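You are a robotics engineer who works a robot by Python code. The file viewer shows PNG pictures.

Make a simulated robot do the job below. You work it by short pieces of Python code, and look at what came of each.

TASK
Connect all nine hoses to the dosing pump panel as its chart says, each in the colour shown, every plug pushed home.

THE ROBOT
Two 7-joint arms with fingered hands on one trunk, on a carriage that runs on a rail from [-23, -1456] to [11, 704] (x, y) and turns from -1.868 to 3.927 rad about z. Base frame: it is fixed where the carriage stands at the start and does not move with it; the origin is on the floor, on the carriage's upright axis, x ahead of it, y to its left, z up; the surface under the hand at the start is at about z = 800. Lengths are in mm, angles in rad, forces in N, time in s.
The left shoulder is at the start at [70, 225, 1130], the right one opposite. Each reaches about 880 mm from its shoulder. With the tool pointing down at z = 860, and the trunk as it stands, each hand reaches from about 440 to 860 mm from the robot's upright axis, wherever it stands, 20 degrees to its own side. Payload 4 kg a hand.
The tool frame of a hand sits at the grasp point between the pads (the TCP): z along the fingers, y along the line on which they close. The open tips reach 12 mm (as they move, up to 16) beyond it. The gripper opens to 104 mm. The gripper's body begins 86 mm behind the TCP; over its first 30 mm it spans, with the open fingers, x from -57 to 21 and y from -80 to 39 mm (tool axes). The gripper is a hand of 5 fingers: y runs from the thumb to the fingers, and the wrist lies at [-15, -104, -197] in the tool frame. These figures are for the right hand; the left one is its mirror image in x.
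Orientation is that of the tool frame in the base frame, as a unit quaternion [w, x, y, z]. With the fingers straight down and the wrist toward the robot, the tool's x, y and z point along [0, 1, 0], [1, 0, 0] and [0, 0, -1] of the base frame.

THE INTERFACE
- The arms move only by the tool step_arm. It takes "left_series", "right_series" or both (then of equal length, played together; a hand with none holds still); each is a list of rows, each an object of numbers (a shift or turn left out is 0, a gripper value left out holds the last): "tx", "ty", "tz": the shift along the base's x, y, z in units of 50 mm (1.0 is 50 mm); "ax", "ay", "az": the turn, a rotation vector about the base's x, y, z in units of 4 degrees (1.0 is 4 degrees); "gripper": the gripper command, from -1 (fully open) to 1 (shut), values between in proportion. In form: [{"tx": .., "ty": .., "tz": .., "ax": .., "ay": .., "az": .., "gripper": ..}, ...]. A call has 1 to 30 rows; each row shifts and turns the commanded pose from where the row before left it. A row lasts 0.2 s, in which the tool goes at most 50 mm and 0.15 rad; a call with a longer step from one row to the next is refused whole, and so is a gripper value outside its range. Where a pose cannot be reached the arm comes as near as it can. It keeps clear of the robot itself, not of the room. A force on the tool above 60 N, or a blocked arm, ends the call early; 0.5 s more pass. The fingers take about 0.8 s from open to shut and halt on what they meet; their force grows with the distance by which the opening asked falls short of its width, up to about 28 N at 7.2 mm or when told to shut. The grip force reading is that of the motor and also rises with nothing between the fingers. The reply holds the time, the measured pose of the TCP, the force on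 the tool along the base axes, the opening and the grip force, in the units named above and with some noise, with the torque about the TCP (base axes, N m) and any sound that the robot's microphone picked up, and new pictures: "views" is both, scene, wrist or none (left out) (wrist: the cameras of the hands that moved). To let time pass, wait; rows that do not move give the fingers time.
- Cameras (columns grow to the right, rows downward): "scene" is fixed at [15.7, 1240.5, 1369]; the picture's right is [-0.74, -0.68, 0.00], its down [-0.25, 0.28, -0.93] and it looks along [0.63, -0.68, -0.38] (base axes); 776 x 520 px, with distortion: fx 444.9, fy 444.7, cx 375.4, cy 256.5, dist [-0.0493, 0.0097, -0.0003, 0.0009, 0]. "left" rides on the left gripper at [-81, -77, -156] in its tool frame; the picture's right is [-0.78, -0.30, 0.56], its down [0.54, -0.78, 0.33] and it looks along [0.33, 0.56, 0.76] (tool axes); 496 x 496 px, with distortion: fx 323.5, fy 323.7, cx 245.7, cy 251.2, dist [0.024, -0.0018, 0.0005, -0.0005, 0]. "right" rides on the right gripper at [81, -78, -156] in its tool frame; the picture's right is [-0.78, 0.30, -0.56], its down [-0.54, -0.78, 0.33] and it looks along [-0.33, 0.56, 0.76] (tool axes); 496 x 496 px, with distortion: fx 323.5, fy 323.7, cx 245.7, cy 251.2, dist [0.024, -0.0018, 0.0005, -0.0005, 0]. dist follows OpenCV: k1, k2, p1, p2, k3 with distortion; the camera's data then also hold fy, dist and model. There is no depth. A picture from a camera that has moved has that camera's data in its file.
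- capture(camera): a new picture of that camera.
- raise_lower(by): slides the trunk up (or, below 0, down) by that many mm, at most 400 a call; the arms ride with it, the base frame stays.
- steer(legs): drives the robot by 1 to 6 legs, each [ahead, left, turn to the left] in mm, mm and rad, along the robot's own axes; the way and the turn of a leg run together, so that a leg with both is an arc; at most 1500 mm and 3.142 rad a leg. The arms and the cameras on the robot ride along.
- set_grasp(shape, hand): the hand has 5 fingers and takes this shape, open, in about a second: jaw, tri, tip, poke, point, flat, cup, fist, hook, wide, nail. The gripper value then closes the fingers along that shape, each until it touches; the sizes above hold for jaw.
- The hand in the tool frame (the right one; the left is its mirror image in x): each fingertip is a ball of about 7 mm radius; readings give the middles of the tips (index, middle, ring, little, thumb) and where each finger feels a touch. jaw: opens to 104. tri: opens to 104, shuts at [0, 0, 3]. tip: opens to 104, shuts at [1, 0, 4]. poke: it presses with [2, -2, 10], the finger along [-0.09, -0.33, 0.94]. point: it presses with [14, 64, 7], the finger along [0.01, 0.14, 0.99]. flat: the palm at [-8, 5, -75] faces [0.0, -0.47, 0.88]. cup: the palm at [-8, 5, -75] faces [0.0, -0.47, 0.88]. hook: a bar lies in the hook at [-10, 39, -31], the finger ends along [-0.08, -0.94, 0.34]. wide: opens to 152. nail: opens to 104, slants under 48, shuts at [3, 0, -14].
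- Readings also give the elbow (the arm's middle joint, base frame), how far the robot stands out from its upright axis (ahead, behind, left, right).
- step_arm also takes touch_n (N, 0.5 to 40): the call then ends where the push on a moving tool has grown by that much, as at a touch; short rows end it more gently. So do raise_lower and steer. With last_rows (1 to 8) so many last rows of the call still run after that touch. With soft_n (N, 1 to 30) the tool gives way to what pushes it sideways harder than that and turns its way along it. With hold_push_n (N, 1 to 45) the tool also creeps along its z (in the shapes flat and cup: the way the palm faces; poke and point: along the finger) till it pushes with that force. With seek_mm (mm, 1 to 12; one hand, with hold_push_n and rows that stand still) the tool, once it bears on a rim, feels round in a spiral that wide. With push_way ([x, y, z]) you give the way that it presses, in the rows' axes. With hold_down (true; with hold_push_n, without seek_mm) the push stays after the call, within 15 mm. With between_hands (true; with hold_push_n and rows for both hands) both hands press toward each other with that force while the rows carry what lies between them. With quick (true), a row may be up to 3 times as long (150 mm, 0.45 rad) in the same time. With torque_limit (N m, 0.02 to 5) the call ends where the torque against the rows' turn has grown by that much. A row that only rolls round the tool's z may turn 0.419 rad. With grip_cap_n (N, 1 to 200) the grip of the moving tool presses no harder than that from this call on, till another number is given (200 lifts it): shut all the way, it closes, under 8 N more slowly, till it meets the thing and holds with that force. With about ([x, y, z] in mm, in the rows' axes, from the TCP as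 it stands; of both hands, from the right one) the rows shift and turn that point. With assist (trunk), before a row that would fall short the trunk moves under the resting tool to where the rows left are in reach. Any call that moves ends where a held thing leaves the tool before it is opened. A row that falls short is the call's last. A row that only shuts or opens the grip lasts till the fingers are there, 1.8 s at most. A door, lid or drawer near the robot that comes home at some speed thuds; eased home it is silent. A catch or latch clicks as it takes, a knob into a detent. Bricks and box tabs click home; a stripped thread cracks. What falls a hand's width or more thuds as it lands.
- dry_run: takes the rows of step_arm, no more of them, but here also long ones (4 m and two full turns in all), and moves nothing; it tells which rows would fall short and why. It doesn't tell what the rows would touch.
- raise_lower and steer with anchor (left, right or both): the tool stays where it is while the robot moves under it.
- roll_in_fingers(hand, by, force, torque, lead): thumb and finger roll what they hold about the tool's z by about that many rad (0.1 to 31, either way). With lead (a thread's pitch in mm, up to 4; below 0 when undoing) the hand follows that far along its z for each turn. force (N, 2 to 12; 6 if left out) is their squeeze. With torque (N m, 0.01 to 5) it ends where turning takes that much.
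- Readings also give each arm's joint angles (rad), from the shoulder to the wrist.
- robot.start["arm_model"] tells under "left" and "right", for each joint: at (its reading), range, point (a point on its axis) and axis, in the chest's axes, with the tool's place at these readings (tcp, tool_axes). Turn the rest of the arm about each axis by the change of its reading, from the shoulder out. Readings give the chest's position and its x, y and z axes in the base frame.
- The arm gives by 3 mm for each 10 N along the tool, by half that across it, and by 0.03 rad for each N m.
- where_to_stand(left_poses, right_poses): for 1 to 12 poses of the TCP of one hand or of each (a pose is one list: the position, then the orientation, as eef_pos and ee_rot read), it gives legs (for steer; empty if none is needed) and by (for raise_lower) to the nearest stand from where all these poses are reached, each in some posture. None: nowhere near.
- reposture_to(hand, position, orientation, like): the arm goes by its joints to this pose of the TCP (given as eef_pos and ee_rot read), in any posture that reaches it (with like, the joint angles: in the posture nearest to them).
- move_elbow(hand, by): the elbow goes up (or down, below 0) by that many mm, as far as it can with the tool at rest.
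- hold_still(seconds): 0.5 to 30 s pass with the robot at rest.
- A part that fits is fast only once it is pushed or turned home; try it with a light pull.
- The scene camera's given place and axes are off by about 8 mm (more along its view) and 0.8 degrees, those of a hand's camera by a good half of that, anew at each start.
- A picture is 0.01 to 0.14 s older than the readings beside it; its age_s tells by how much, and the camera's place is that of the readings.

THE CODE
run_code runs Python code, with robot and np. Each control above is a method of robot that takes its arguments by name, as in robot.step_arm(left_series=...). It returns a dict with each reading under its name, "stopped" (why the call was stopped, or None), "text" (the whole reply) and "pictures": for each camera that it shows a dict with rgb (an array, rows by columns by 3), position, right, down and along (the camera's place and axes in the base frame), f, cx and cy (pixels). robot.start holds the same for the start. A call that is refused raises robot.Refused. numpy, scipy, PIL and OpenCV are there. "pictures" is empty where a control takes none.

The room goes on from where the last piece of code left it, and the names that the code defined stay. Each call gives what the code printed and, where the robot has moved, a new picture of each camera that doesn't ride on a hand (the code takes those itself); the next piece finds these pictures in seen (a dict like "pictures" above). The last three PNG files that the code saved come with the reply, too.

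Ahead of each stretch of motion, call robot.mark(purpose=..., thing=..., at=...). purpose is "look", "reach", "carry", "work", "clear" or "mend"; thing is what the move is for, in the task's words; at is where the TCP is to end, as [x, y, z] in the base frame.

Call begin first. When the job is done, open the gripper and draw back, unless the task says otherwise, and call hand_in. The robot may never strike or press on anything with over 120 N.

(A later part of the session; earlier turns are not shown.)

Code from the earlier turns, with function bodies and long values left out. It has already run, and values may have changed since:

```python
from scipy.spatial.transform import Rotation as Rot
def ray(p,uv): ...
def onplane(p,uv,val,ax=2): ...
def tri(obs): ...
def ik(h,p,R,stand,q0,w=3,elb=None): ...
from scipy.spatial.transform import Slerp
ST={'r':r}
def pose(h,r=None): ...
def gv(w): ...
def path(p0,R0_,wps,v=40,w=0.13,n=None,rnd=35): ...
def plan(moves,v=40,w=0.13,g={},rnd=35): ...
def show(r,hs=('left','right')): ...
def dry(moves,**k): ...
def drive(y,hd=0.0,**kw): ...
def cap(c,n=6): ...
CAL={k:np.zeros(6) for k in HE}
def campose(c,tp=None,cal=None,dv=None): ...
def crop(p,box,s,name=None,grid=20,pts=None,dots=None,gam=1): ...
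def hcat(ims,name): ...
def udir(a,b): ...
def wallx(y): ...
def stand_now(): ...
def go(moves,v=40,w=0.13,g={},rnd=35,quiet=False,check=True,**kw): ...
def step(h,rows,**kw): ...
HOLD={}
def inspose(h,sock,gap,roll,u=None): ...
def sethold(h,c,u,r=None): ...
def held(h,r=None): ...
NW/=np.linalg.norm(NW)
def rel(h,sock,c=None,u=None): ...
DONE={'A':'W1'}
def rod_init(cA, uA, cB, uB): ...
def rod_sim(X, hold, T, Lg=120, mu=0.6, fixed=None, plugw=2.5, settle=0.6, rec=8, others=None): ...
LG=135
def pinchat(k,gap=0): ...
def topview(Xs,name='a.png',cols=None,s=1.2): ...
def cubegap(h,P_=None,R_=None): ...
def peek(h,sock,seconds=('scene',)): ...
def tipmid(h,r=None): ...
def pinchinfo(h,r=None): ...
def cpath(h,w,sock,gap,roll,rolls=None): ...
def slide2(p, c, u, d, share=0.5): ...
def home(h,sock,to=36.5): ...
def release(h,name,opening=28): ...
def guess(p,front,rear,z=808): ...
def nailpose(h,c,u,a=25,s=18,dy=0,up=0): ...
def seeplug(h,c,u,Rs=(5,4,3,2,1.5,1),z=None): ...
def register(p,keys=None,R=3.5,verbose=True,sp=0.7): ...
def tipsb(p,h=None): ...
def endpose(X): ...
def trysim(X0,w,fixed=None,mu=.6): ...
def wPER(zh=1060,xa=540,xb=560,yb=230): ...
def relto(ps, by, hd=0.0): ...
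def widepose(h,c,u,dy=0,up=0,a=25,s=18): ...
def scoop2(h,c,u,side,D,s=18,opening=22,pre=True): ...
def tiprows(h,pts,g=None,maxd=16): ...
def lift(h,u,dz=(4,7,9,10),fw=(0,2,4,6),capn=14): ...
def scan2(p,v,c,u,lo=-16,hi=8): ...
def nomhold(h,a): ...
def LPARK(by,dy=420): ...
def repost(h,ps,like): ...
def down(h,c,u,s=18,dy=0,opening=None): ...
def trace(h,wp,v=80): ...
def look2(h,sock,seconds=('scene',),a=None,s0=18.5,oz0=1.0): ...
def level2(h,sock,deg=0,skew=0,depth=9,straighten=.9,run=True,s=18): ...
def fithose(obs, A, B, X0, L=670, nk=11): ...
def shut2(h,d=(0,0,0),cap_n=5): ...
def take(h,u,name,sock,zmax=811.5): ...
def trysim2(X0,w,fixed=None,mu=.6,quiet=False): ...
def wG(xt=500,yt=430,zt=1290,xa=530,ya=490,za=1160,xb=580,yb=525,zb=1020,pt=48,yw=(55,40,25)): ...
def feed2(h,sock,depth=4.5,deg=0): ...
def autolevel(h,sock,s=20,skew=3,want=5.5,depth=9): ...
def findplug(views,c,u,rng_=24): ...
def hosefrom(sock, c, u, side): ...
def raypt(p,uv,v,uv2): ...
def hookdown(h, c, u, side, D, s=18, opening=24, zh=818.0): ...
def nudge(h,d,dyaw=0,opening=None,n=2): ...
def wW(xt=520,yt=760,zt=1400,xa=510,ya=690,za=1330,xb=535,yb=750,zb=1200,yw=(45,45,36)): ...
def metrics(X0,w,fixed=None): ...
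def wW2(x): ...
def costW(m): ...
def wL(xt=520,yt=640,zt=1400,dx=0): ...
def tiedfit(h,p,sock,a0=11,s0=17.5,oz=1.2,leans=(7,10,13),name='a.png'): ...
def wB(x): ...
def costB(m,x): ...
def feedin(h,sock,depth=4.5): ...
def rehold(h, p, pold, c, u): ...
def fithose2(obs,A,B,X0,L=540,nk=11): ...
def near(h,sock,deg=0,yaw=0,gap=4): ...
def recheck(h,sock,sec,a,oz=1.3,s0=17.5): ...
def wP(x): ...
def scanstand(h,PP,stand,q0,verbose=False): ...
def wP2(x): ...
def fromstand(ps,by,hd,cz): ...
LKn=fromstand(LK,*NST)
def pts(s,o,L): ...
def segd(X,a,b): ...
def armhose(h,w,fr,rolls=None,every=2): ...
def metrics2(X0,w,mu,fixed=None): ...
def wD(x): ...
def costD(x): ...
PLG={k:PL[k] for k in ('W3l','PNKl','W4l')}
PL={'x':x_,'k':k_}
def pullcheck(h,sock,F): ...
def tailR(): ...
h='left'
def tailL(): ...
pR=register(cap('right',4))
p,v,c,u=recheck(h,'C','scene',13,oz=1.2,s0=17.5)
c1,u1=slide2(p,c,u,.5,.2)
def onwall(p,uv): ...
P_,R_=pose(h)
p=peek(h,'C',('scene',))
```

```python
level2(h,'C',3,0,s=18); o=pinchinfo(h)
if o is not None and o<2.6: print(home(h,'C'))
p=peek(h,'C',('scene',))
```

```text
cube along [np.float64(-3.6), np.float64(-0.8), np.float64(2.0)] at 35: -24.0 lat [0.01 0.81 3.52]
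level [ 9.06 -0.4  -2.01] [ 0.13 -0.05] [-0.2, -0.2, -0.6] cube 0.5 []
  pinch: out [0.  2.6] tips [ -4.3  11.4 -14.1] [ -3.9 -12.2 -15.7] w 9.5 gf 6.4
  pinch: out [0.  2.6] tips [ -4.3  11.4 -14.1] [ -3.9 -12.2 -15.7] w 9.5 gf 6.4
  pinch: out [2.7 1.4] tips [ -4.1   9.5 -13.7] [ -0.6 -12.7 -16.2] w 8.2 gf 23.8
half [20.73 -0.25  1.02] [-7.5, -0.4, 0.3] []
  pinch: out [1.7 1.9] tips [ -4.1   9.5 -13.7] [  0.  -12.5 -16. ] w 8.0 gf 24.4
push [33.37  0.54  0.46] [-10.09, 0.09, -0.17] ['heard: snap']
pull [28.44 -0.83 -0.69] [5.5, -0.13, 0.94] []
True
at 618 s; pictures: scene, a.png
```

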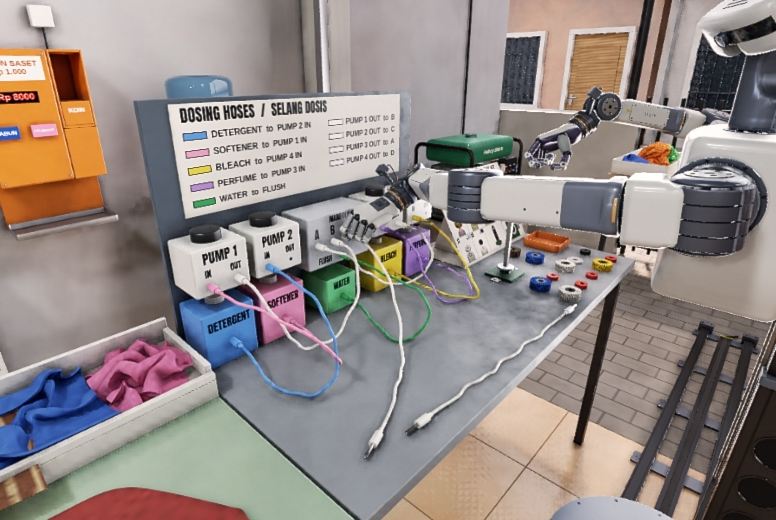

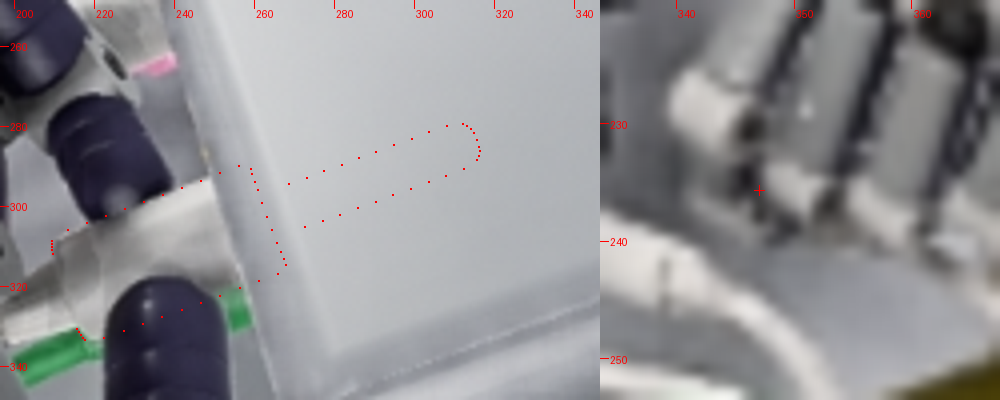

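```python
DONE['C']='W3'
v=register(cap('scene',12),verbose=False); pR=register(cap('right',6),verbose=False)
c4,u4=guess(v,(573,307),(567,312)); res=findplug([v],c4,udir(np.radians(-92),0),15); c4,u4=res[0],res[1]; print(c4,np.degrees(np.arctan2(u4[1],u4[0])))
hcat([crop(v,(420,150,620,330),4.5,None,20),crop(pR,(100,380,300,496),3.5,None,20)],'a.png')
X4=rod_init(c4,u4,*PLG['W4l']); X4=rod_sim(X4,lambda t:(c4+t*np.array([0,0,28]),u4),.3,LG,.6,settle=.3)[0]; pin=X4[0]-18*u4
e4=[([680,199,1008],0,5),(pinchat('P4O',41),0,0),(pinchat('P4O',0),0,0)]; ms=[]
for w in ([(pin,-92,1),([345,185,930],-88,12),([450,215,1050],-62,20),([580,205,1055],-25,14)]+e4,
          [(pin,-92,1),([360,185,930],-82,12),([480,215,1050],-55,20),([590,205,1055],-25,14)]+e4):
    m=metrics2(X4,w,.6); ms.append(m); print(round(m['ym'],1),round(m['ye'],1),round(m['minx']),m['end'].round().tolist(),m['yaw'])
topview([m['X'] for m in ms]+[ms[0]['fr'][16],ms[0]['fr'][22],ms[0]['tr']],'b.png')
HOLD_=HOLD['left']; HOLD['left']=nomhold('left',22)
wpK=[nailpose('left',c4,u4,25,18,0,0)]+cpath('left',w[:-2],'P4O',-29,0,rolls=[0,0,0,0,0]); PP=path(*wpK[0],wpK[1:],v=90,w=.3); HOLD['left']=HOLD_
for st in ((320,0,1200),(250,0,1200),(200,0,1260),(150,0,1300),(100,0,1320),(50,.2,1260),(0,.3,1200),(-50,.2,1200)):
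    mm,ee,out=scanstand('left',PP,st,[.6,.3,-1.06,1.9,.1,-1.35,1.6]); print(st,' '.join('%.2f'%o[2] if o[1]<1 else 'e%.0f'%o[1] for o in out),'pick',out[0][0].round(1),out[0][3][3].round())
```

```text
[328.42 151.64 808.  ] -94.7223040556882
16.4 -12.9 342 [388.0, 560.0, 804.0] 119
16.7 -12.9 342 [391.0, 561.0, 804.0] 119
(320, 0, 1200) 0.51 0.45 0.33 0.25 0.11 0.02 0.00 e4 e21 e50 e65 pick [ 0.2  0.1 -1.2  2.  -0.2 -1.3  1.3] [151. 563. 868.]
(250, 0, 1200) 0.36 0.28 0.15 0.15 0.13 0.06 0.00 0.00 0.14 e17 e34 pick [ 0.1  0.3 -1.1  2.2 -0.2 -1.3  1.2] [115. 551. 870.]
(200, 0, 1260) 0.43 0.33 0.17 0.13 0.18 0.24 0.15 0.07 0.16 0.00 e19 pick [ 0.   0.4 -1.   2.1 -0.2 -1.   1.3] [ 87. 554. 945.]
(150, 0, 1300) 0.49 0.37 0.20 0.14 0.16 0.31 0.27 0.18 0.13 0.21 e9 pick [-0.   0.6 -1.   2.  -0.1 -0.9  1.3] [  74.  545. 1005.]
(100, 0, 1320) 0.52 0.39 0.22 0.15 0.15 0.27 0.36 0.26 0.20 0.33 0.16 pick [-0.1  0.7 -1.   2.  -0.1 -0.7  1.3] [  67.  531. 1049.]
(50, 0.2, 1260) 0.40 0.28 0.15 0.13 0.17 0.32 0.25 0.18 0.23 0.17 e11 pick [ 0.1  0.7 -1.   2.1  0.2 -0.8  1. ] [  21.  506. 1001.]
(0, 0.3, 1200) 0.29 0.19 0.11 0.13 0.21 0.35 0.38 0.32 0.31 0.12 e14 pick [ 0.3  0.8 -1.   2.2  0.5 -0.9  0.9] [  2. 490. 974.]
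(-50, 0.2, 1200) 0.27 0.17 0.09 0.10 0.16 0.28 0.43 0.32 0.31 0.38 0.31 pick [ 0.2  1.1 -0.9  2.2  0.5 -0.7  1. ] [   9.  485. 1040.]
at 618 s; pictures: a.png, b.png
```

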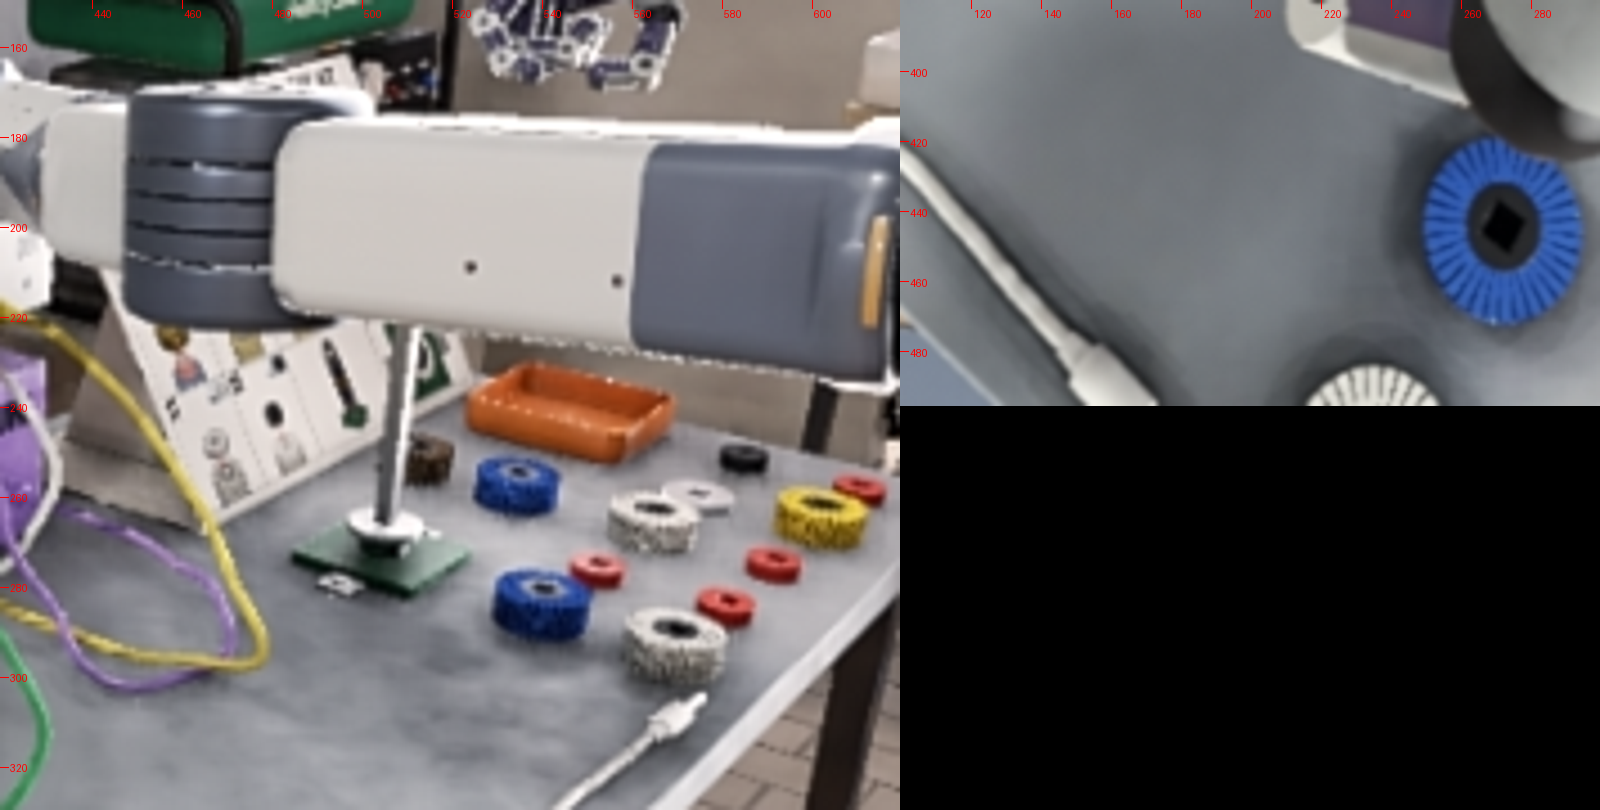

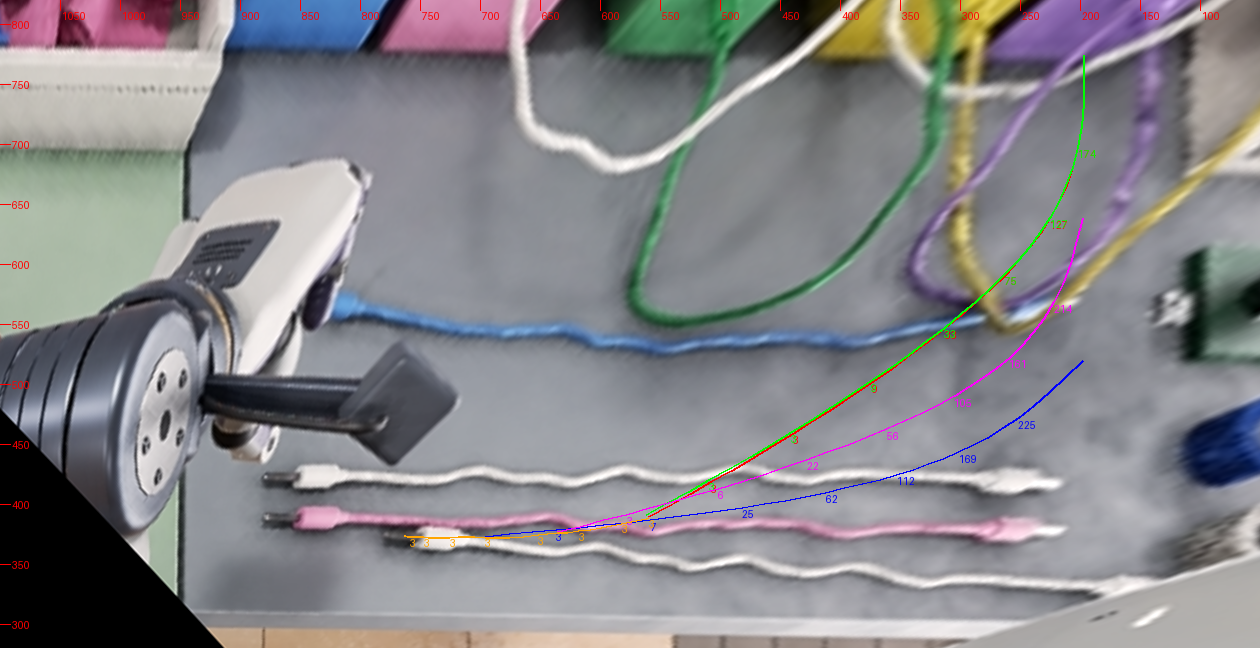

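```python
print('brush',onplane(v,(570,289),826),onplane(v,(570,300.5),801),onplane(v,(559,295),801),onplane(v,(580.5,294),801))
tg=nailpose(h,c4,u4,25,18.5,0,24); P_,R_=pose(h); up=-R_[:,2]; sl=Slerp([0,1],Rot.from_matrix([R_,tg[1]]))
def tailL():
    P_,R_=pose(h); return [(P_+25*up-4*NW,None),(P_+60*up-55*NW,None),(np.array([600,450,1050.]),sl(.25).as_matrix()),(tg[0]+[35,55,130],tg[1]),(tg[0]+[3,10,45],tg[1]),tg]
dry({h:tailL()}); trace(h,tailL())
```

```text
brush [360.26  79.95 826.  ] [349.68  97.35 801.  ] [385.1   84.86 801.  ] [342.08  38.03 801.  ]
21 rows: every row is in reach
left fingertips at the last pose, as now bent (base frame): [[339.0, 169.0, 832.0], [330.0, 199.0, 868.0], [330.0, 217.0, 867.0], [329.0, 230.0, 867.0], [317.0, 171.0, 833.0]]
[ 737.  515. 1005.] [ 1.56  0.13 -1.76  0.93  0.76 -1.83  2.4 ] e 0.0 m 0.18 elb [ 411.  573. 1193.] wr [ 650.  365. 1146.]
[ 678.  501. 1034.] [ 1.81  0.21 -2.03  1.32  1.11 -1.84  2.63] e 0.0 m 0.17 elb [ 400.  600. 1271.] wr [ 585.  356. 1176.]
[ 630.  471. 1044.] [ 1.91  0.29 -2.03  1.64  1.13 -1.79  2.66] e 0.0 m 0.22 elb [ 386.  628. 1301.] wr [ 512.  353. 1194.]
[ 585.  435. 1043.] [ 1.92  0.35 -1.97  1.88  1.08 -1.75  2.64] e 0.0 m 0.26 elb [ 378.  647. 1305.] wr [ 448.  353. 1200.]
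[ 541.  392. 1024.] [ 1.85  0.38 -1.89  2.05  0.97 -1.72  2.6 ] e 0.0 m 0.28 elb [ 383.  655. 1281.] wr [ 394.  349. 1187.]
[ 497.  350. 1005.] [ 1.73  0.38 -1.81  2.18  0.85 -1.7   2.52] e 0.0 m 0.30 elb [ 390.  656. 1246.] wr [ 350.  347. 1173.]
[454. 307. 986.] [ 1.58  0.37 -1.73  2.26  0.73 -1.67  2.4 ] e 0.0 m 0.25 elb [ 395.  651. 1200.] wr [ 315.  344. 1158.]
[410. 264. 967.] [ 1.4   0.34 -1.65  2.31  0.6  -1.63  2.22] e 0.0 m 0.21 elb [ 393.  641. 1143.] wr [ 289.  337. 1141.]
[369. 223. 943.] [ 1.19  0.28 -1.59  2.3   0.47 -1.58  2.01] e 0.0 m 0.21 elb [ 379.  623. 1075.] wr [ 270.  324. 1116.]
[343. 189. 888.] [ 0.65  0.18 -1.38  2.2   0.1  -1.63  1.61] e 0.0 m 0.31 elb [278. 586. 932.] wr [ 248.  294. 1061.]
[332. 171. 842.] [ 0.28  0.09 -1.22  2.1  -0.16 -1.5   1.31] e 0.0 m 0.41 elb [172. 557. 874.] wr [ 237.  277. 1016.]
[330. 166. 818.] [ 0.24  0.1  -1.22  2.04 -0.19 -1.42  1.32] e 0.0 m 0.47 elb [158. 558. 870.] wr [236. 271. 991.]
at 618 s; pictures: scene
```

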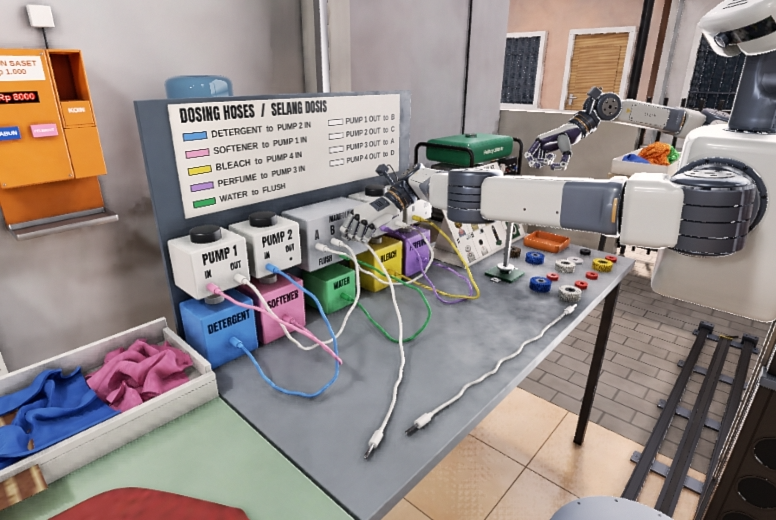

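```python
wp=release(h,'white hose',20)
robot.mark(purpose="reach",thing="white hose",at=tg[0].round().tolist())
a=plan({h:tailL()},rnd=20); rows=a['left_series']; rows[5]['gripper']=gv(24); print(len(rows),robot.dry_run(left_series=rows)['text'][:60])
r=step(h,rows); show(r,(h,)); c,u,p=seeplug(h,c4,u4); print(tipmid(h)); crop(p,(100,150,496,496),2.2,'b.png',50)
```

```text
21 every row is in reach
left fingertips at the last pose, as n
left [335.3 168.4 819.3] F [ 0.3 -0.1 -0.2] w 24.3 gf 0.1 q [ 1.18  0.08 -1.99  2.05  0.24 -1.4   2.32] elb [ 386.  552. 1059.]
  | left joints allow a turn about the tool's z of: [5.76, -1.396]
plug [329.79 152.87 808.  ] [-0.07 -1.    0.  ] yaw -94.1 [0.24] [59] tips [354.97 169.56 832.99] [315.94 174.4  833.74]
[335.45 171.98 833.37]
at 624 s; pictures: scene, a.png, b.png
```

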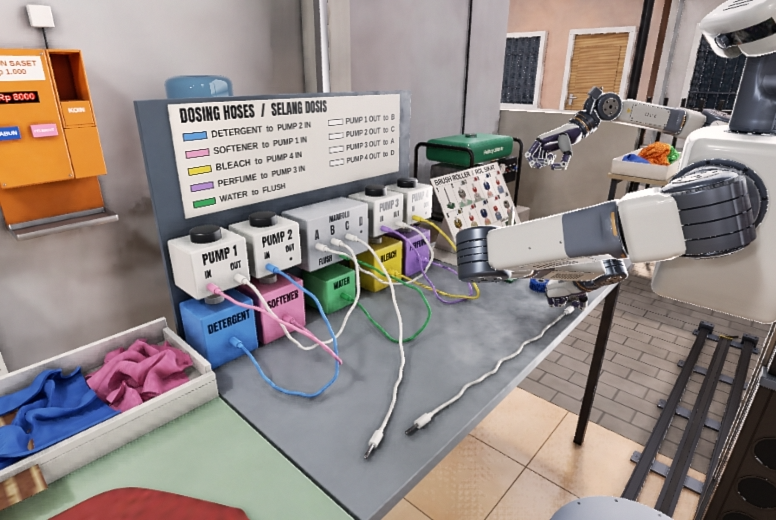

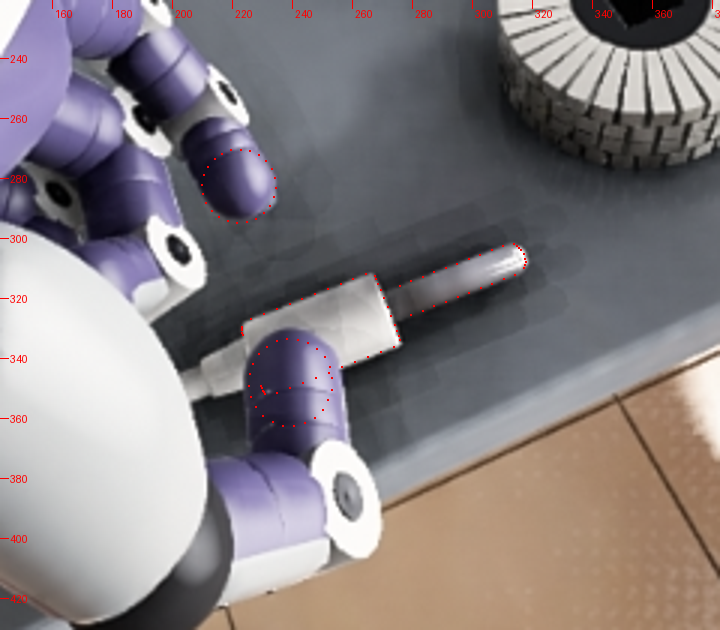

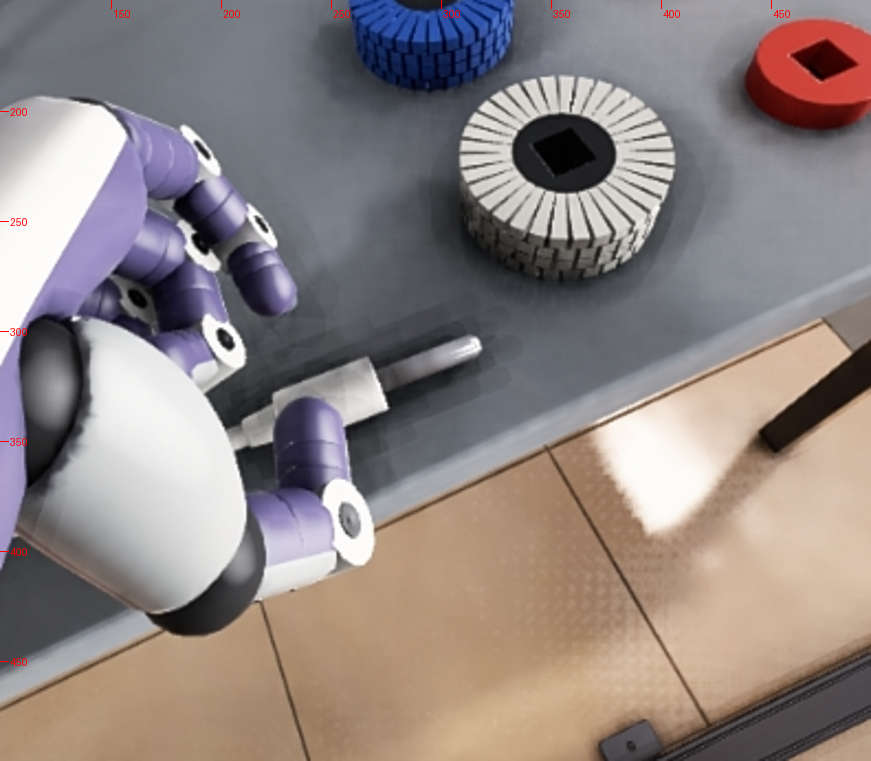

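```python
_d=lift.__defaults__; lift.__defaults__=((4,7,9,10),(0,0,0,0),14)
down(h,c,u,18.5); p=take(h,u,'white hose','P4O'); lift.__defaults__=_d
if p is not None:
    cL,uL=held(h); pin=cL-18*uL; y_=np.degrees(np.arctan2(uL[1],uL[0]))
    w=[(pin,y_,1),([350,188,930],-88,12),([440,215,1020],-68,17),([515,215,1045],-50,15),([600,205,1050],-24,12)]+e4
    m=metrics2(X4,w,.6); print(round(m['ym'],1),round(m['ye'],1),round(m['minx']),m['end'].round().tolist(),m['yaw'])
    wp=cpath(h,w[1:-2],'P4O',13,0); dry({h:wp[:3]},v=34); trace(h,wp[:3])
    q=np.array(ST['r']['left_joint angles']); q=scanstand(h,path(*pose(h),wp[:3],v=60),stand_now(),q)[2][-1][0]
    for by in (280,240,200,160,120,90,60): q,e,m_,pt=ik(h,*wp[2],(by,0,1200),q); print(by,q.round(2),'m %.2f'%m_,pt[3].round())
    scanstand(h,path(*wp[2],wp[3:]+[inspose(h,'P4O',-35,0)],v=70),(80,0,1200),q,True)
```

```text
tips [348.3 167.6 808.5] [309.3 172.4 809.2] touch [None, [332.2, 186.1, 811.8], None, None, None] F [0.0, -0.2, 1.6] w 24.3 gf 0.1 ["stopped in row 8 (left hand): the force on the tool changed by as much as was asked; the commanded pose now lies on the row's line, as far along as the tool got"]
 mid [328.83 170.   808.86] want [331.11 171.32 808.  ]
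  tips [339.1 165.8 808.8] [313.4 169.2 809.1] touch [[335.1, 166.5, 808.0], None, None, None, [319.2, 168.2, 809.5]] F [0.1, 0.1, 3.4] w 10.5 gf 5.2 []
 mid [326.27 167.53 808.96]
  tips [339.1 168.9 837.4] [313.5 170.5 837.2] touch [[333.8, 167.8, 836.5], None, None, None, [319.7, 169.9, 837.2]] F [-0.1, -0.5, -1.0] w 9.6 gf 6.3 []
  alts [(102.9, 23.5, 0.6), (102.9, 23.5, 0.6), (102.9, 23.5, 0.6), (102.8, 23.5, 0.6), (102.8, 23.5, 0.6), (102.8, 23.5, 0.6)]
tip [321.27 124.06 838.16] pitch 1.8 yaw -97.2 | lean,skew,grip,oy,oz [23.48 -2.59 16.58  0.76  0.59]
  pinch: out [ 1. -0.] tips [ -2.8  11.4 -15. ] [ -3.1 -14.2 -14.5] w 9.6 gf 6.3
16.9 -13.0 342 [394.0, 564.0, 804.0] 118
11 rows: every row is in reach
left fingertips at the last pose, as now bent (base frame): [[525.0, 221.0, 1046.0], [491.0, 240.0, 1074.0], [478.0, 250.0, 1069.0], [469.0, 259.0, 1065.0], [507.0, 205.0, 1047.0]]
[336. 171. 857.] [ 0.25  0.09 -1.19  2.13 -0.19 -1.49  1.36] e 0.0 m 0.38 elb [163. 556. 871.] wr [ 235.  282. 1023.]
[360. 183. 922.] [ 0.34  0.06 -1.14  2.24 -0.16 -1.62  1.49] e 0.0 m 0.28 elb [193. 548. 881.] wr [ 244.  298. 1075.]
[408. 197. 973.] [ 0.52  0.03 -1.1   2.23 -0.12 -1.77  1.66] e 0.0 m 0.24 elb [250. 538. 909.] wr [ 271.  296. 1119.]
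[ 461.  207. 1012.] [ 1.19  0.15 -1.42  2.13  0.35 -1.83  2.38] e 0.0 m 0.18 elb [ 387.  579. 1076.] wr [ 305.  280. 1156.]
[ 501.  209. 1026.] [ 1.39  0.11 -1.51  1.99  0.53 -1.83  2.58] e 0.0 m 0.18 elb [ 406.  565. 1139.] wr [ 337.  253. 1171.]
[ 521.  209. 1033.] [ 1.47  0.08 -1.55  1.91  0.61 -1.82  2.65] e 0.0 m 0.19 elb [ 411.  554. 1165.] wr [ 354.  239. 1179.]
280 [ 1.46  0.2  -1.54  2.02  0.6  -1.82  2.64] m 0.18 [ 410.  554. 1163.]
240 [ 1.43  0.33 -1.51  2.11  0.58 -1.82  2.6 ] m 0.19 [ 400.  556. 1156.]
200 [ 1.4   0.46 -1.48  2.2   0.56 -1.8   2.55] m 0.21 [ 385.  557. 1147.]
160 [ 1.35  0.59 -1.42  2.27  0.54 -1.76  2.48] m 0.24 [ 362.  557. 1137.]
120 [ 1.28  0.72 -1.35  2.32  0.54 -1.71  2.4 ] m 0.19 [ 333.  555. 1128.]
90 [ 1.22  0.82 -1.28  2.36  0.54 -1.66  2.33] m 0.16 [ 308.  551. 1122.]
60 [ 1.15  0.92 -1.19  2.38  0.55 -1.6   2.26] m 0.14 [ 279.  545. 1117.]
[ 521.  209. 1033.] [ 1.2   0.86 -1.25  2.36  0.54 -1.64  2.31] e 0.0 m 0.15 elb [ 298.  549. 1120.] wr [ 354.  239. 1179.]
[ 533.  208. 1033.] [ 1.26  0.82 -1.31  2.32  0.55 -1.68  2.37] e 0.0 m 0.20 elb [ 312.  539. 1130.] wr [ 365.  227. 1181.]
[ 556.  207. 1034.] [ 1.38  0.73 -1.42  2.21  0.59 -1.74  2.49] e 0.0 m 0.26 elb [ 337.  518. 1152.] wr [ 390.  203. 1184.]
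[ 580.  205. 1036.] [ 1.48  0.65 -1.51  2.1   0.66 -1.79  2.6 ] e 0.0 m 0.22 elb [ 357.  494. 1176.] wr [ 417.  180. 1187.]
[ 603.  203. 1036.] [ 1.57  0.56 -1.6   1.96  0.74 -1.81  2.7 ] e 0.0 m 0.20 elb [ 374.  469. 1198.] wr [ 447.  157. 1189.]
[ 626.  202. 1027.] [ 1.61  0.47 -1.67  1.81  0.82 -1.82  2.77] e 0.0 m 0.19 elb [ 387.  441. 1211.] wr [ 481.  136. 1184.]
[ 649.  201. 1014.] [ 1.64  0.38 -1.73  1.63  0.9  -1.81  2.82] e 0.0 m 0.18 elb [ 398.  412. 1218.] wr [ 518.  118. 1176.]
[ 672.  200. 1002.] [ 1.64  0.28 -1.77  1.43  0.97 -1.8   2.83] e 0.0 m 0.17 elb [ 407.  379. 1220.] wr [ 558.  101. 1167.]
[704. 199. 983.] [ 1.59  0.17 -1.75  1.15  0.98 -1.78  2.72] e 0.0 m 0.23 elb [ 414.  342. 1202.] wr [ 607.   92. 1154.]
[742. 198. 972.] [ 1.49  0.05 -1.6   0.84  0.82 -1.74  2.5 ] e 0.0 m 0.27 elb [ 415.  304. 1172.] wr [ 653.   91. 1147.]
[766. 198. 972.] [ 1.44 -0.04 -1.44  0.62  0.65 -1.69  2.36] e 0.0 m 0.32 elb [ 411.  270. 1159.] wr [ 677.   91. 1147.]
at 630 s; pictures: scene, a.png
```

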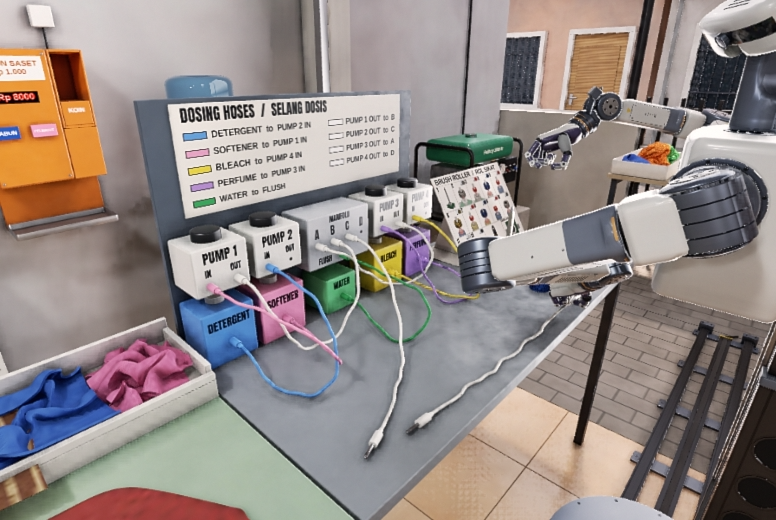

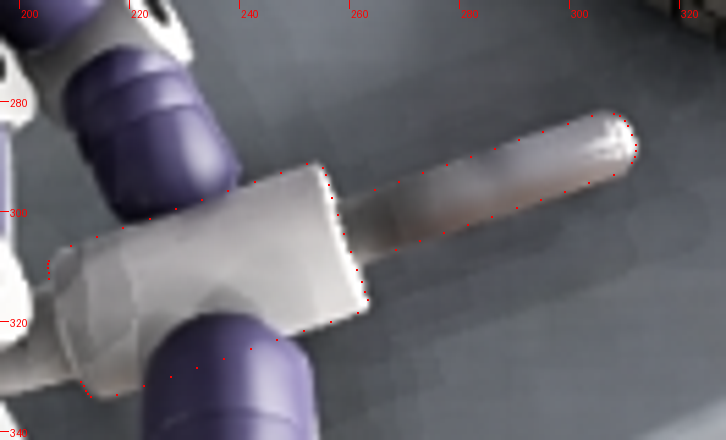

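```python
pl=dict(cap('left',1)); t_,Rc_=campose('left',LKn,CAL['left']); pl.update(position=t_,right=Rc_[0],down=Rc_[1],along=Rc_[2])
print('basket',tri([(v,(650,160)),(pl,(371,60))]),'counter corner',tri([(v,(612,173)),(pl,(345,81))]))
PR,RRo=pose('right'); RA=(PR+[-25,-120,30],RRo); dry({'left':wp[:3],'right':[RA]},v=34); trace('right',[RA])
```

```text
basket (array([  718.46, -2469.93,   828.92]), array([11.76, 11.76])) counter corner (array([  896.04, -2243.36,   729.61]), array([0.42, 0.42]))
11 rows: every row is in reach
left fingertips at the last pose, as now bent (base frame): [[525.0, 221.0, 1046.0], [491.0, 240.0, 1074.0], [478.0, 250.0, 1069.0], [469.0, 259.0, 1065.0], [507.0, 205.0, 1047.0]]
right fingertips at the last pose, as now bent (base frame): [[451.0, 12.0, 1186.0], [436.0, -21.0, 1207.0], [438.0, -39.0, 1205.0], [440.0, -52.0, 1204.0], [414.0, 1.0, 1187.0]]
[ 444.   73. 1160.] [ 0.75  1.37 -0.28  2.11 -1.26  1.23 -2.5 ] e 0.0 m 0.40 elb [ 146. -238. 1160.] wr [ 376.  -76. 1313.]
[ 431.   13. 1174.] [ 1.45  1.61 -1.04  2.01 -1.    1.17 -2.75] e 0.0 m 0.25 elb [  88. -247. 1209.] wr [ 364. -135. 1328.]
at 630 s; pictures: scene
```

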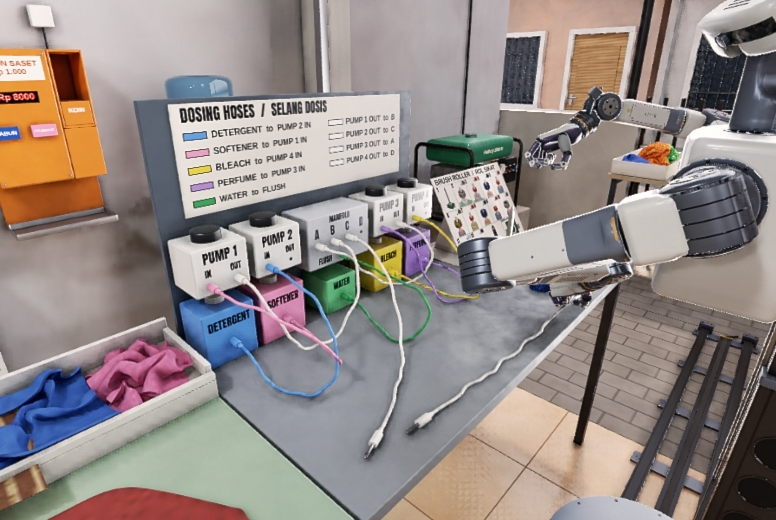

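```python
robot.mark(purpose="carry",thing="white hose",at=wp[-1][0].round().tolist())
r=go({'left':wp[:3],'right':[RA]},v=34,g={'left':0},grip_cap_n=14); pinchinfo(h)
if not r['stopped']:
    r=drive(80,0.,anchor='left'); show(r,('left','right')); pinchinfo(h)
    dry({h:wp[3:]},v=34); p=register(cap(h,3)); crop(p,(0,0,496,496),1.8,'a.png',50)
```

```text
left [ 520.7  209.9 1034. ] F [-0.4  0.1 -0.6] w 9.9 gf 6.2 q [ 1.31  0.08 -1.41  1.92  0.46 -1.91  2.5 ] elb [ 406.  553. 1114.]
right [ 429.7   12.9 1174.1] F [ 0.8  0.1 -0.7] w 22.5 gf 0.1 q [ 2.16  1.6  -1.74  2.01 -1.02  1.19 -2.74] elb [  87. -249. 1204.]
  | left_touch: [[-2.3, 5.8, -13.3], -, -, -, [-2.7, -7.5, -14.1]]
  | left joints allow a turn about the tool's z of: [6.283, -0.524]
  | right joints allow a turn about the tool's z of: [2.793, -0.175]
  err [-0.08  0.57  1.45] 0.49
  err [-1.4  0.3 -0.4] 0.0
  pinch: out [1.2 0.5] tips [ -3.4  10.8 -14.1] [ -3.1 -14.2 -14.5] w 9.9 gf 6.2
[[-7.29375046111593, -237.32114792181366, -0.014]] [4.6, 80.4, -0.005]
  | left_touch: [[-3.1, 5.4, -12.8], -, -, -, [-2.5, -7.9, -13.9]]
left [ 519.7  213.3 1034.7] F [-0.7  0.4 -0.3] w 10.0 gf 6.5 q [ 1.24  0.88 -1.28  2.36  0.56 -1.62  2.32] elb [ 294.  552. 1128.]
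right [ 423.2 -228.6 1174.2] F [-0.2  0.1 -0.1] w 22.5 gf 0.1 q [ 2.16  1.6  -1.73  2.01 -1.02  1.19 -2.74] elb [  82. -486. 1202.]
  | left_touch: [[-3.1, 5.4, -12.8], -, -, -, [-2.5, -7.9, -13.9]]
  pinch: out [1.3 0.8] tips [ -3.4  10.8 -14.1] [ -3.1 -14.2 -14.5] w 10.0 gf 6.5
10 rows: every row is in reach
left fingertips at the last pose, as now bent (base frame): [[717.0, 208.0, 987.0], [687.0, 194.0, 1023.0], [670.0, 191.0, 1022.0], [657.0, 190.0, 1022.0], [716.0, 183.0, 987.0]]
  reg left {'D': [-0.1, 0.0], 'P4O': [0.0, 0.0], 'P2O': [0.0, -0.0]} [ 1.04 -1.49 -0.45 -0.9   0.27 -0.98]
at 639 s; pictures: scene, a.png
```

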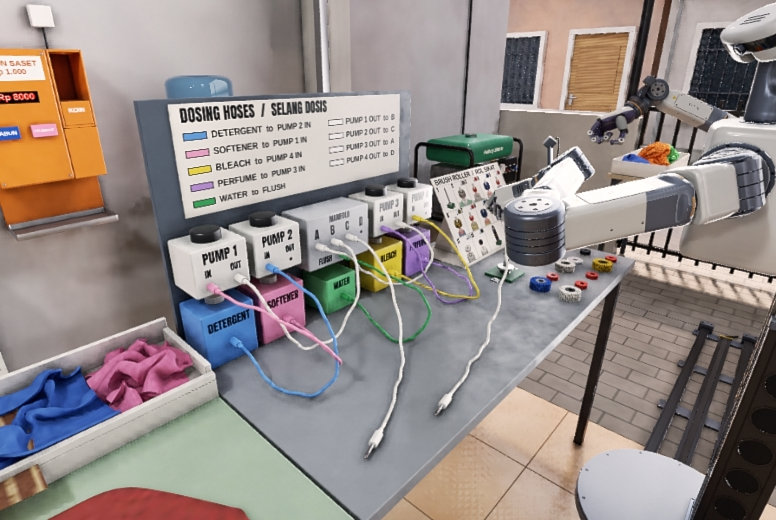

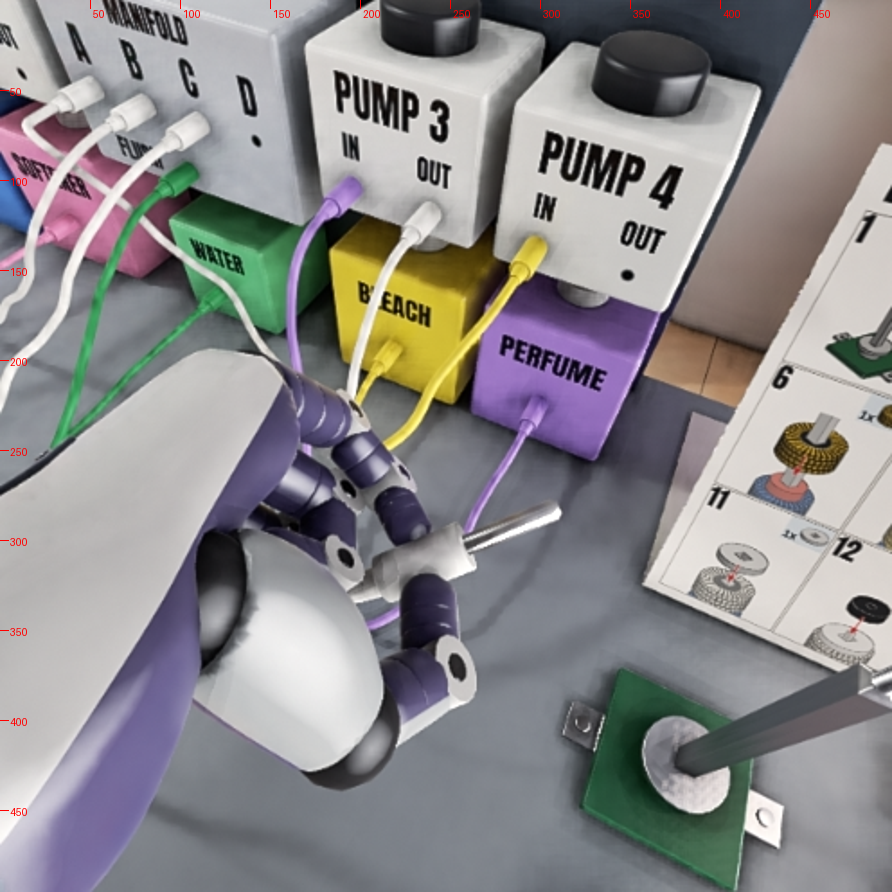

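```python
v=register(cap('scene',6),verbose=False); K_,e_=tri([(p,(491,81)),(v,(431,179))]); print('chart corner',K_,e_)
Pf,Rf=inspose(h,'P4O',-35,0); body=[Pf+Rf@np.array([x_,y_,z_]) for x_ in (-21,58) for y_,z_ in ((-68,-20),(-80,-86),(-80,-116),(-140,-170))]; print(np.round(body).tolist(),cubegap(h,Pf,Rf)[1])
if K_[2]<1060:
    r=go({h:wp[3:]},v=34,g={h:0},grip_cap_n=14); pinchinfo(h)
    p,vs,c,u,ds=look2(h,'P4O',('scene','right'),a=19,s0=16.7)
```

```text
chart corner [ 828.01   99.52 1064.78] [0.4 0.4]
[[779.0, 130.0, 999.0], [753.0, 117.0, 1060.0], [741.0, 117.0, 1087.0], [722.0, 56.0, 1137.0], [707.0, 128.0, 968.0], [681.0, 115.0, 1028.0], [669.0, 115.0, 1056.0], [649.0, 54.0, 1105.0]] [ 780.1   109.96 1163.83]
at 639 s; pictures: none, as the robot has not moved
```

```python
r=go({h:wp[3:]},v=34,g={h:0},grip_cap_n=14); pinchinfo(h)
p,vs,c,u,ds=look2(h,'P4O',('scene','right'),a=19,s0=16.7)
```

```text
left [719.7 199.1 972.5] F [ 0.   0.4 -0.5] w 8.4 gf 5.8 q [ 1.37  0.11 -1.34  1.    0.57 -1.89  2.46] elb [ 408.  322. 1132.]
  | left_touch: [[-2.3, 5.6, -12.1], -, -, -, [-2.6, -8.2, -13.7]]
  | left joints allow a turn about the tool's z of: [2.443, -0.873]
  err [1.85 0.79 0.18] 0.24
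  pinch: out [1.  0.9] tips [ -3.   10.6 -12.9] [ -3.1 -14.2 -14.5] w 8.4 gf 5.8
  reg left {'D': [-0.1, -0.0], 'P4O': [0.0, -0.0]} [-0.02 -0.52 -0.76 -0.36  0.15 -0.9 ]
[('scene', 2, None), ('right', 1, array([ 0.72, -0.2 ,  0.37,  0.37, -0.6 , -0.68]))]
  alts [(87.1, 9.6, 3.2), (84.6, 9.2, 2.1), (78.5, 9.2, 2.8), (78.3, 9.5, 3.6), (77.8, 13.4, 2.3), (77.1, 8.5, 2.2)]
tip [761.44 197.1  993.38] pitch 14.1 yaw -2.0 | lean,skew,grip,oy,oz [ 9.57 -3.75 15.67  1.89  3.18]
rel [-12.23   0.24   6.95] [-1.07 13.91]
scan scene -1.8 [14 12 10 11 12 11 15 17 17 24 27 27 21 16 14 13 15 15 15 16 16 15 14 13 11]
scan right -1.7 [ 5  6  8 11 13 17 20 22 24 26 27 26 25 24 21 18 16 13  9  8  7  6  5  5  3]
at 641 s; pictures: scene, a.png
```

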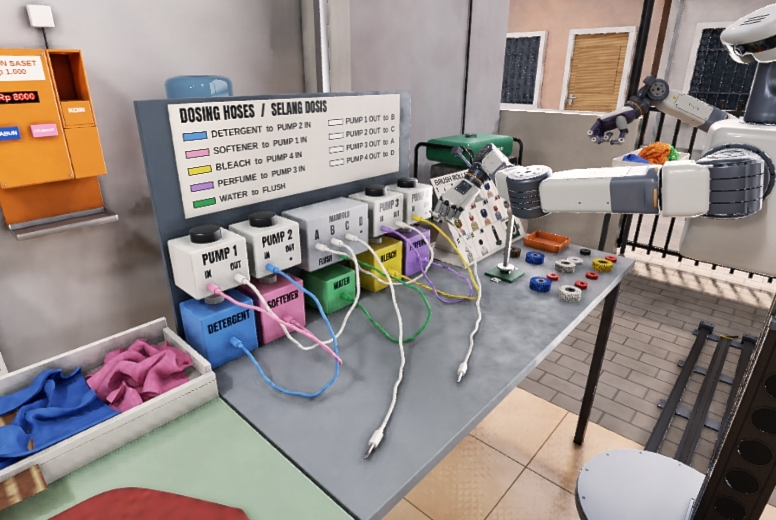

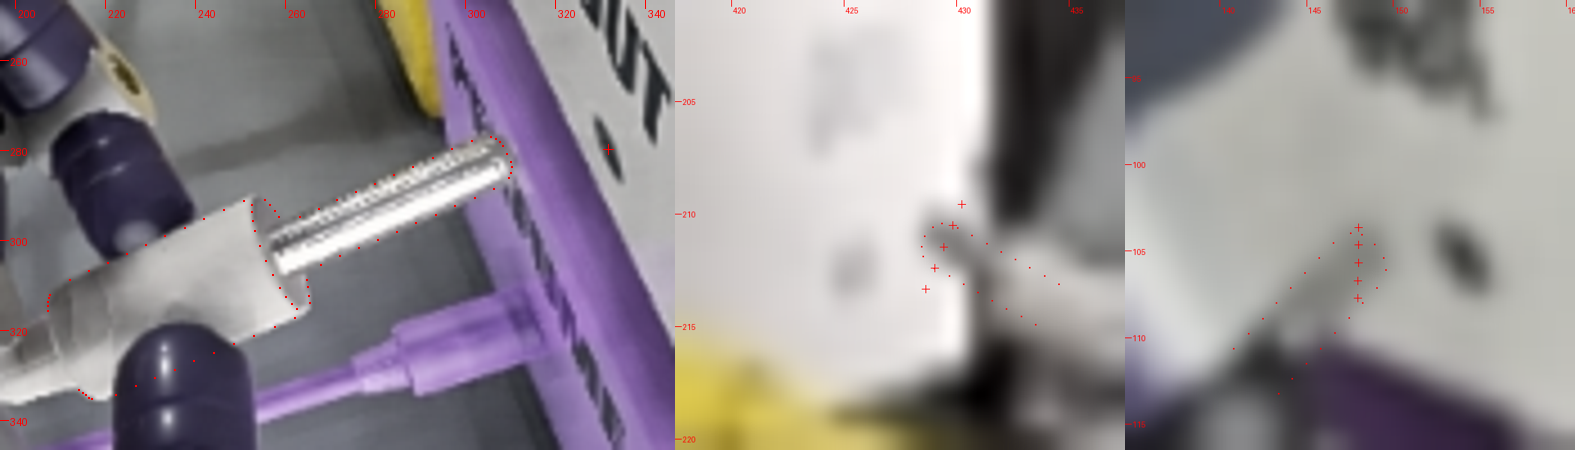

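```python
c1,u1=slide2(p,c,u,-1.8,.8); sethold(h,c1,u1,p['r']); print(rel(h,'P4O'))
robot.mark(purpose="work",thing="white hose plug into PUMP 4 OUT",at=inspose(h,'P4O',-29,0)[0].round().tolist())
near(h,'P4O',-4,0); p,v,c,u=recheck(h,'P4O','right',10,oz=1.6,s0=16); print(scan2(p,v,c,u,-8,8))
```

```text
(array([-12.47,  -0.52,   8.57]), array([-1.26, 14.3 ]))
cube at depth -7.2
at the hole [-6.28 -0.25 -0.92] [-1.22 10.34]
  reg left {'P4O': [-0.0, -0.0]} [ 0.83 -1.58 -0.41  0.06  0.09 -0.13]
was [-6.28 -0.25 -0.92] [-1.22 10.34]
  alts [(86.8, 7.4, 1.7), (86.8, 7.3, 1.7), (79.5, 8.9, 1.8), (78.6, 8.8, 1.8), (78.4, 8.8, 1.8), (78.4, 8.8, 1.8)]
tip [768.73 194.73 987.48] pitch 12.1 yaw -2.5 | lean,skew,grip,oy,oz [ 7.41 -4.27 16.49  0.86  1.74]
rel [-4.91 -2.02  1.05] [-1.57 12.06]
scan right -0.8 [11 12 13 14 16 18 18 19 20 18 17 15 12 11  8  8  8]
-0.8049680469404275
at 643 s; pictures: scene, a.png
```

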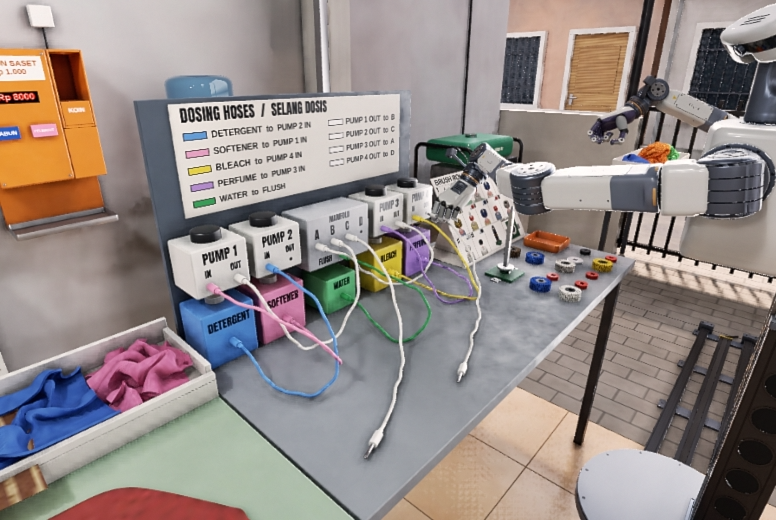

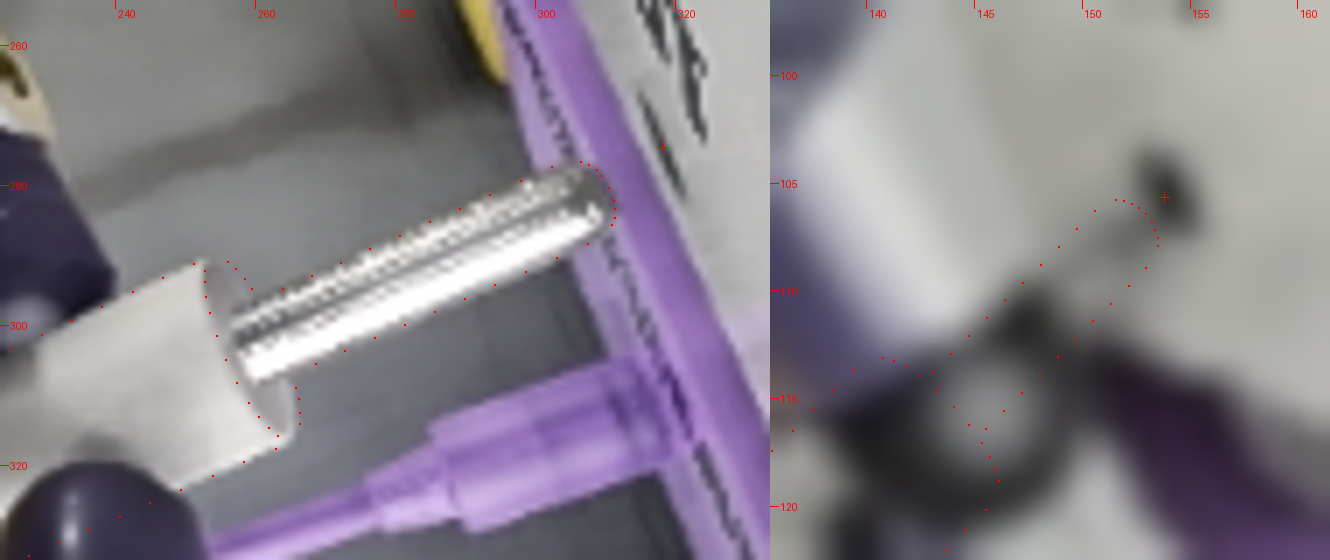

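```python
c1,u1=slide2(p,c,u,.5,.2); sethold(h,c1,u1,p['r']); print(rel(h,'P4O'))
r=feedin(h,'P4O',5); p=peek(h,'P4O',('right',)); pinchinfo(h)
```

```text
(array([-4.87, -1.82,  0.6 ]), array([-1.37, 11.63]))
fed [ 6.23 -2.14 -0.4 ] [-1.37 11.63] [-1.0, 0.7, -0.3] [] cube -7.7
  pinch: out [0.3 1.2] tips [ -3.   10.6 -12.9] [ -3.1 -14.2 -14.5] w 8.2 gf 6.5
at 644 s; pictures: scene, a.png
```

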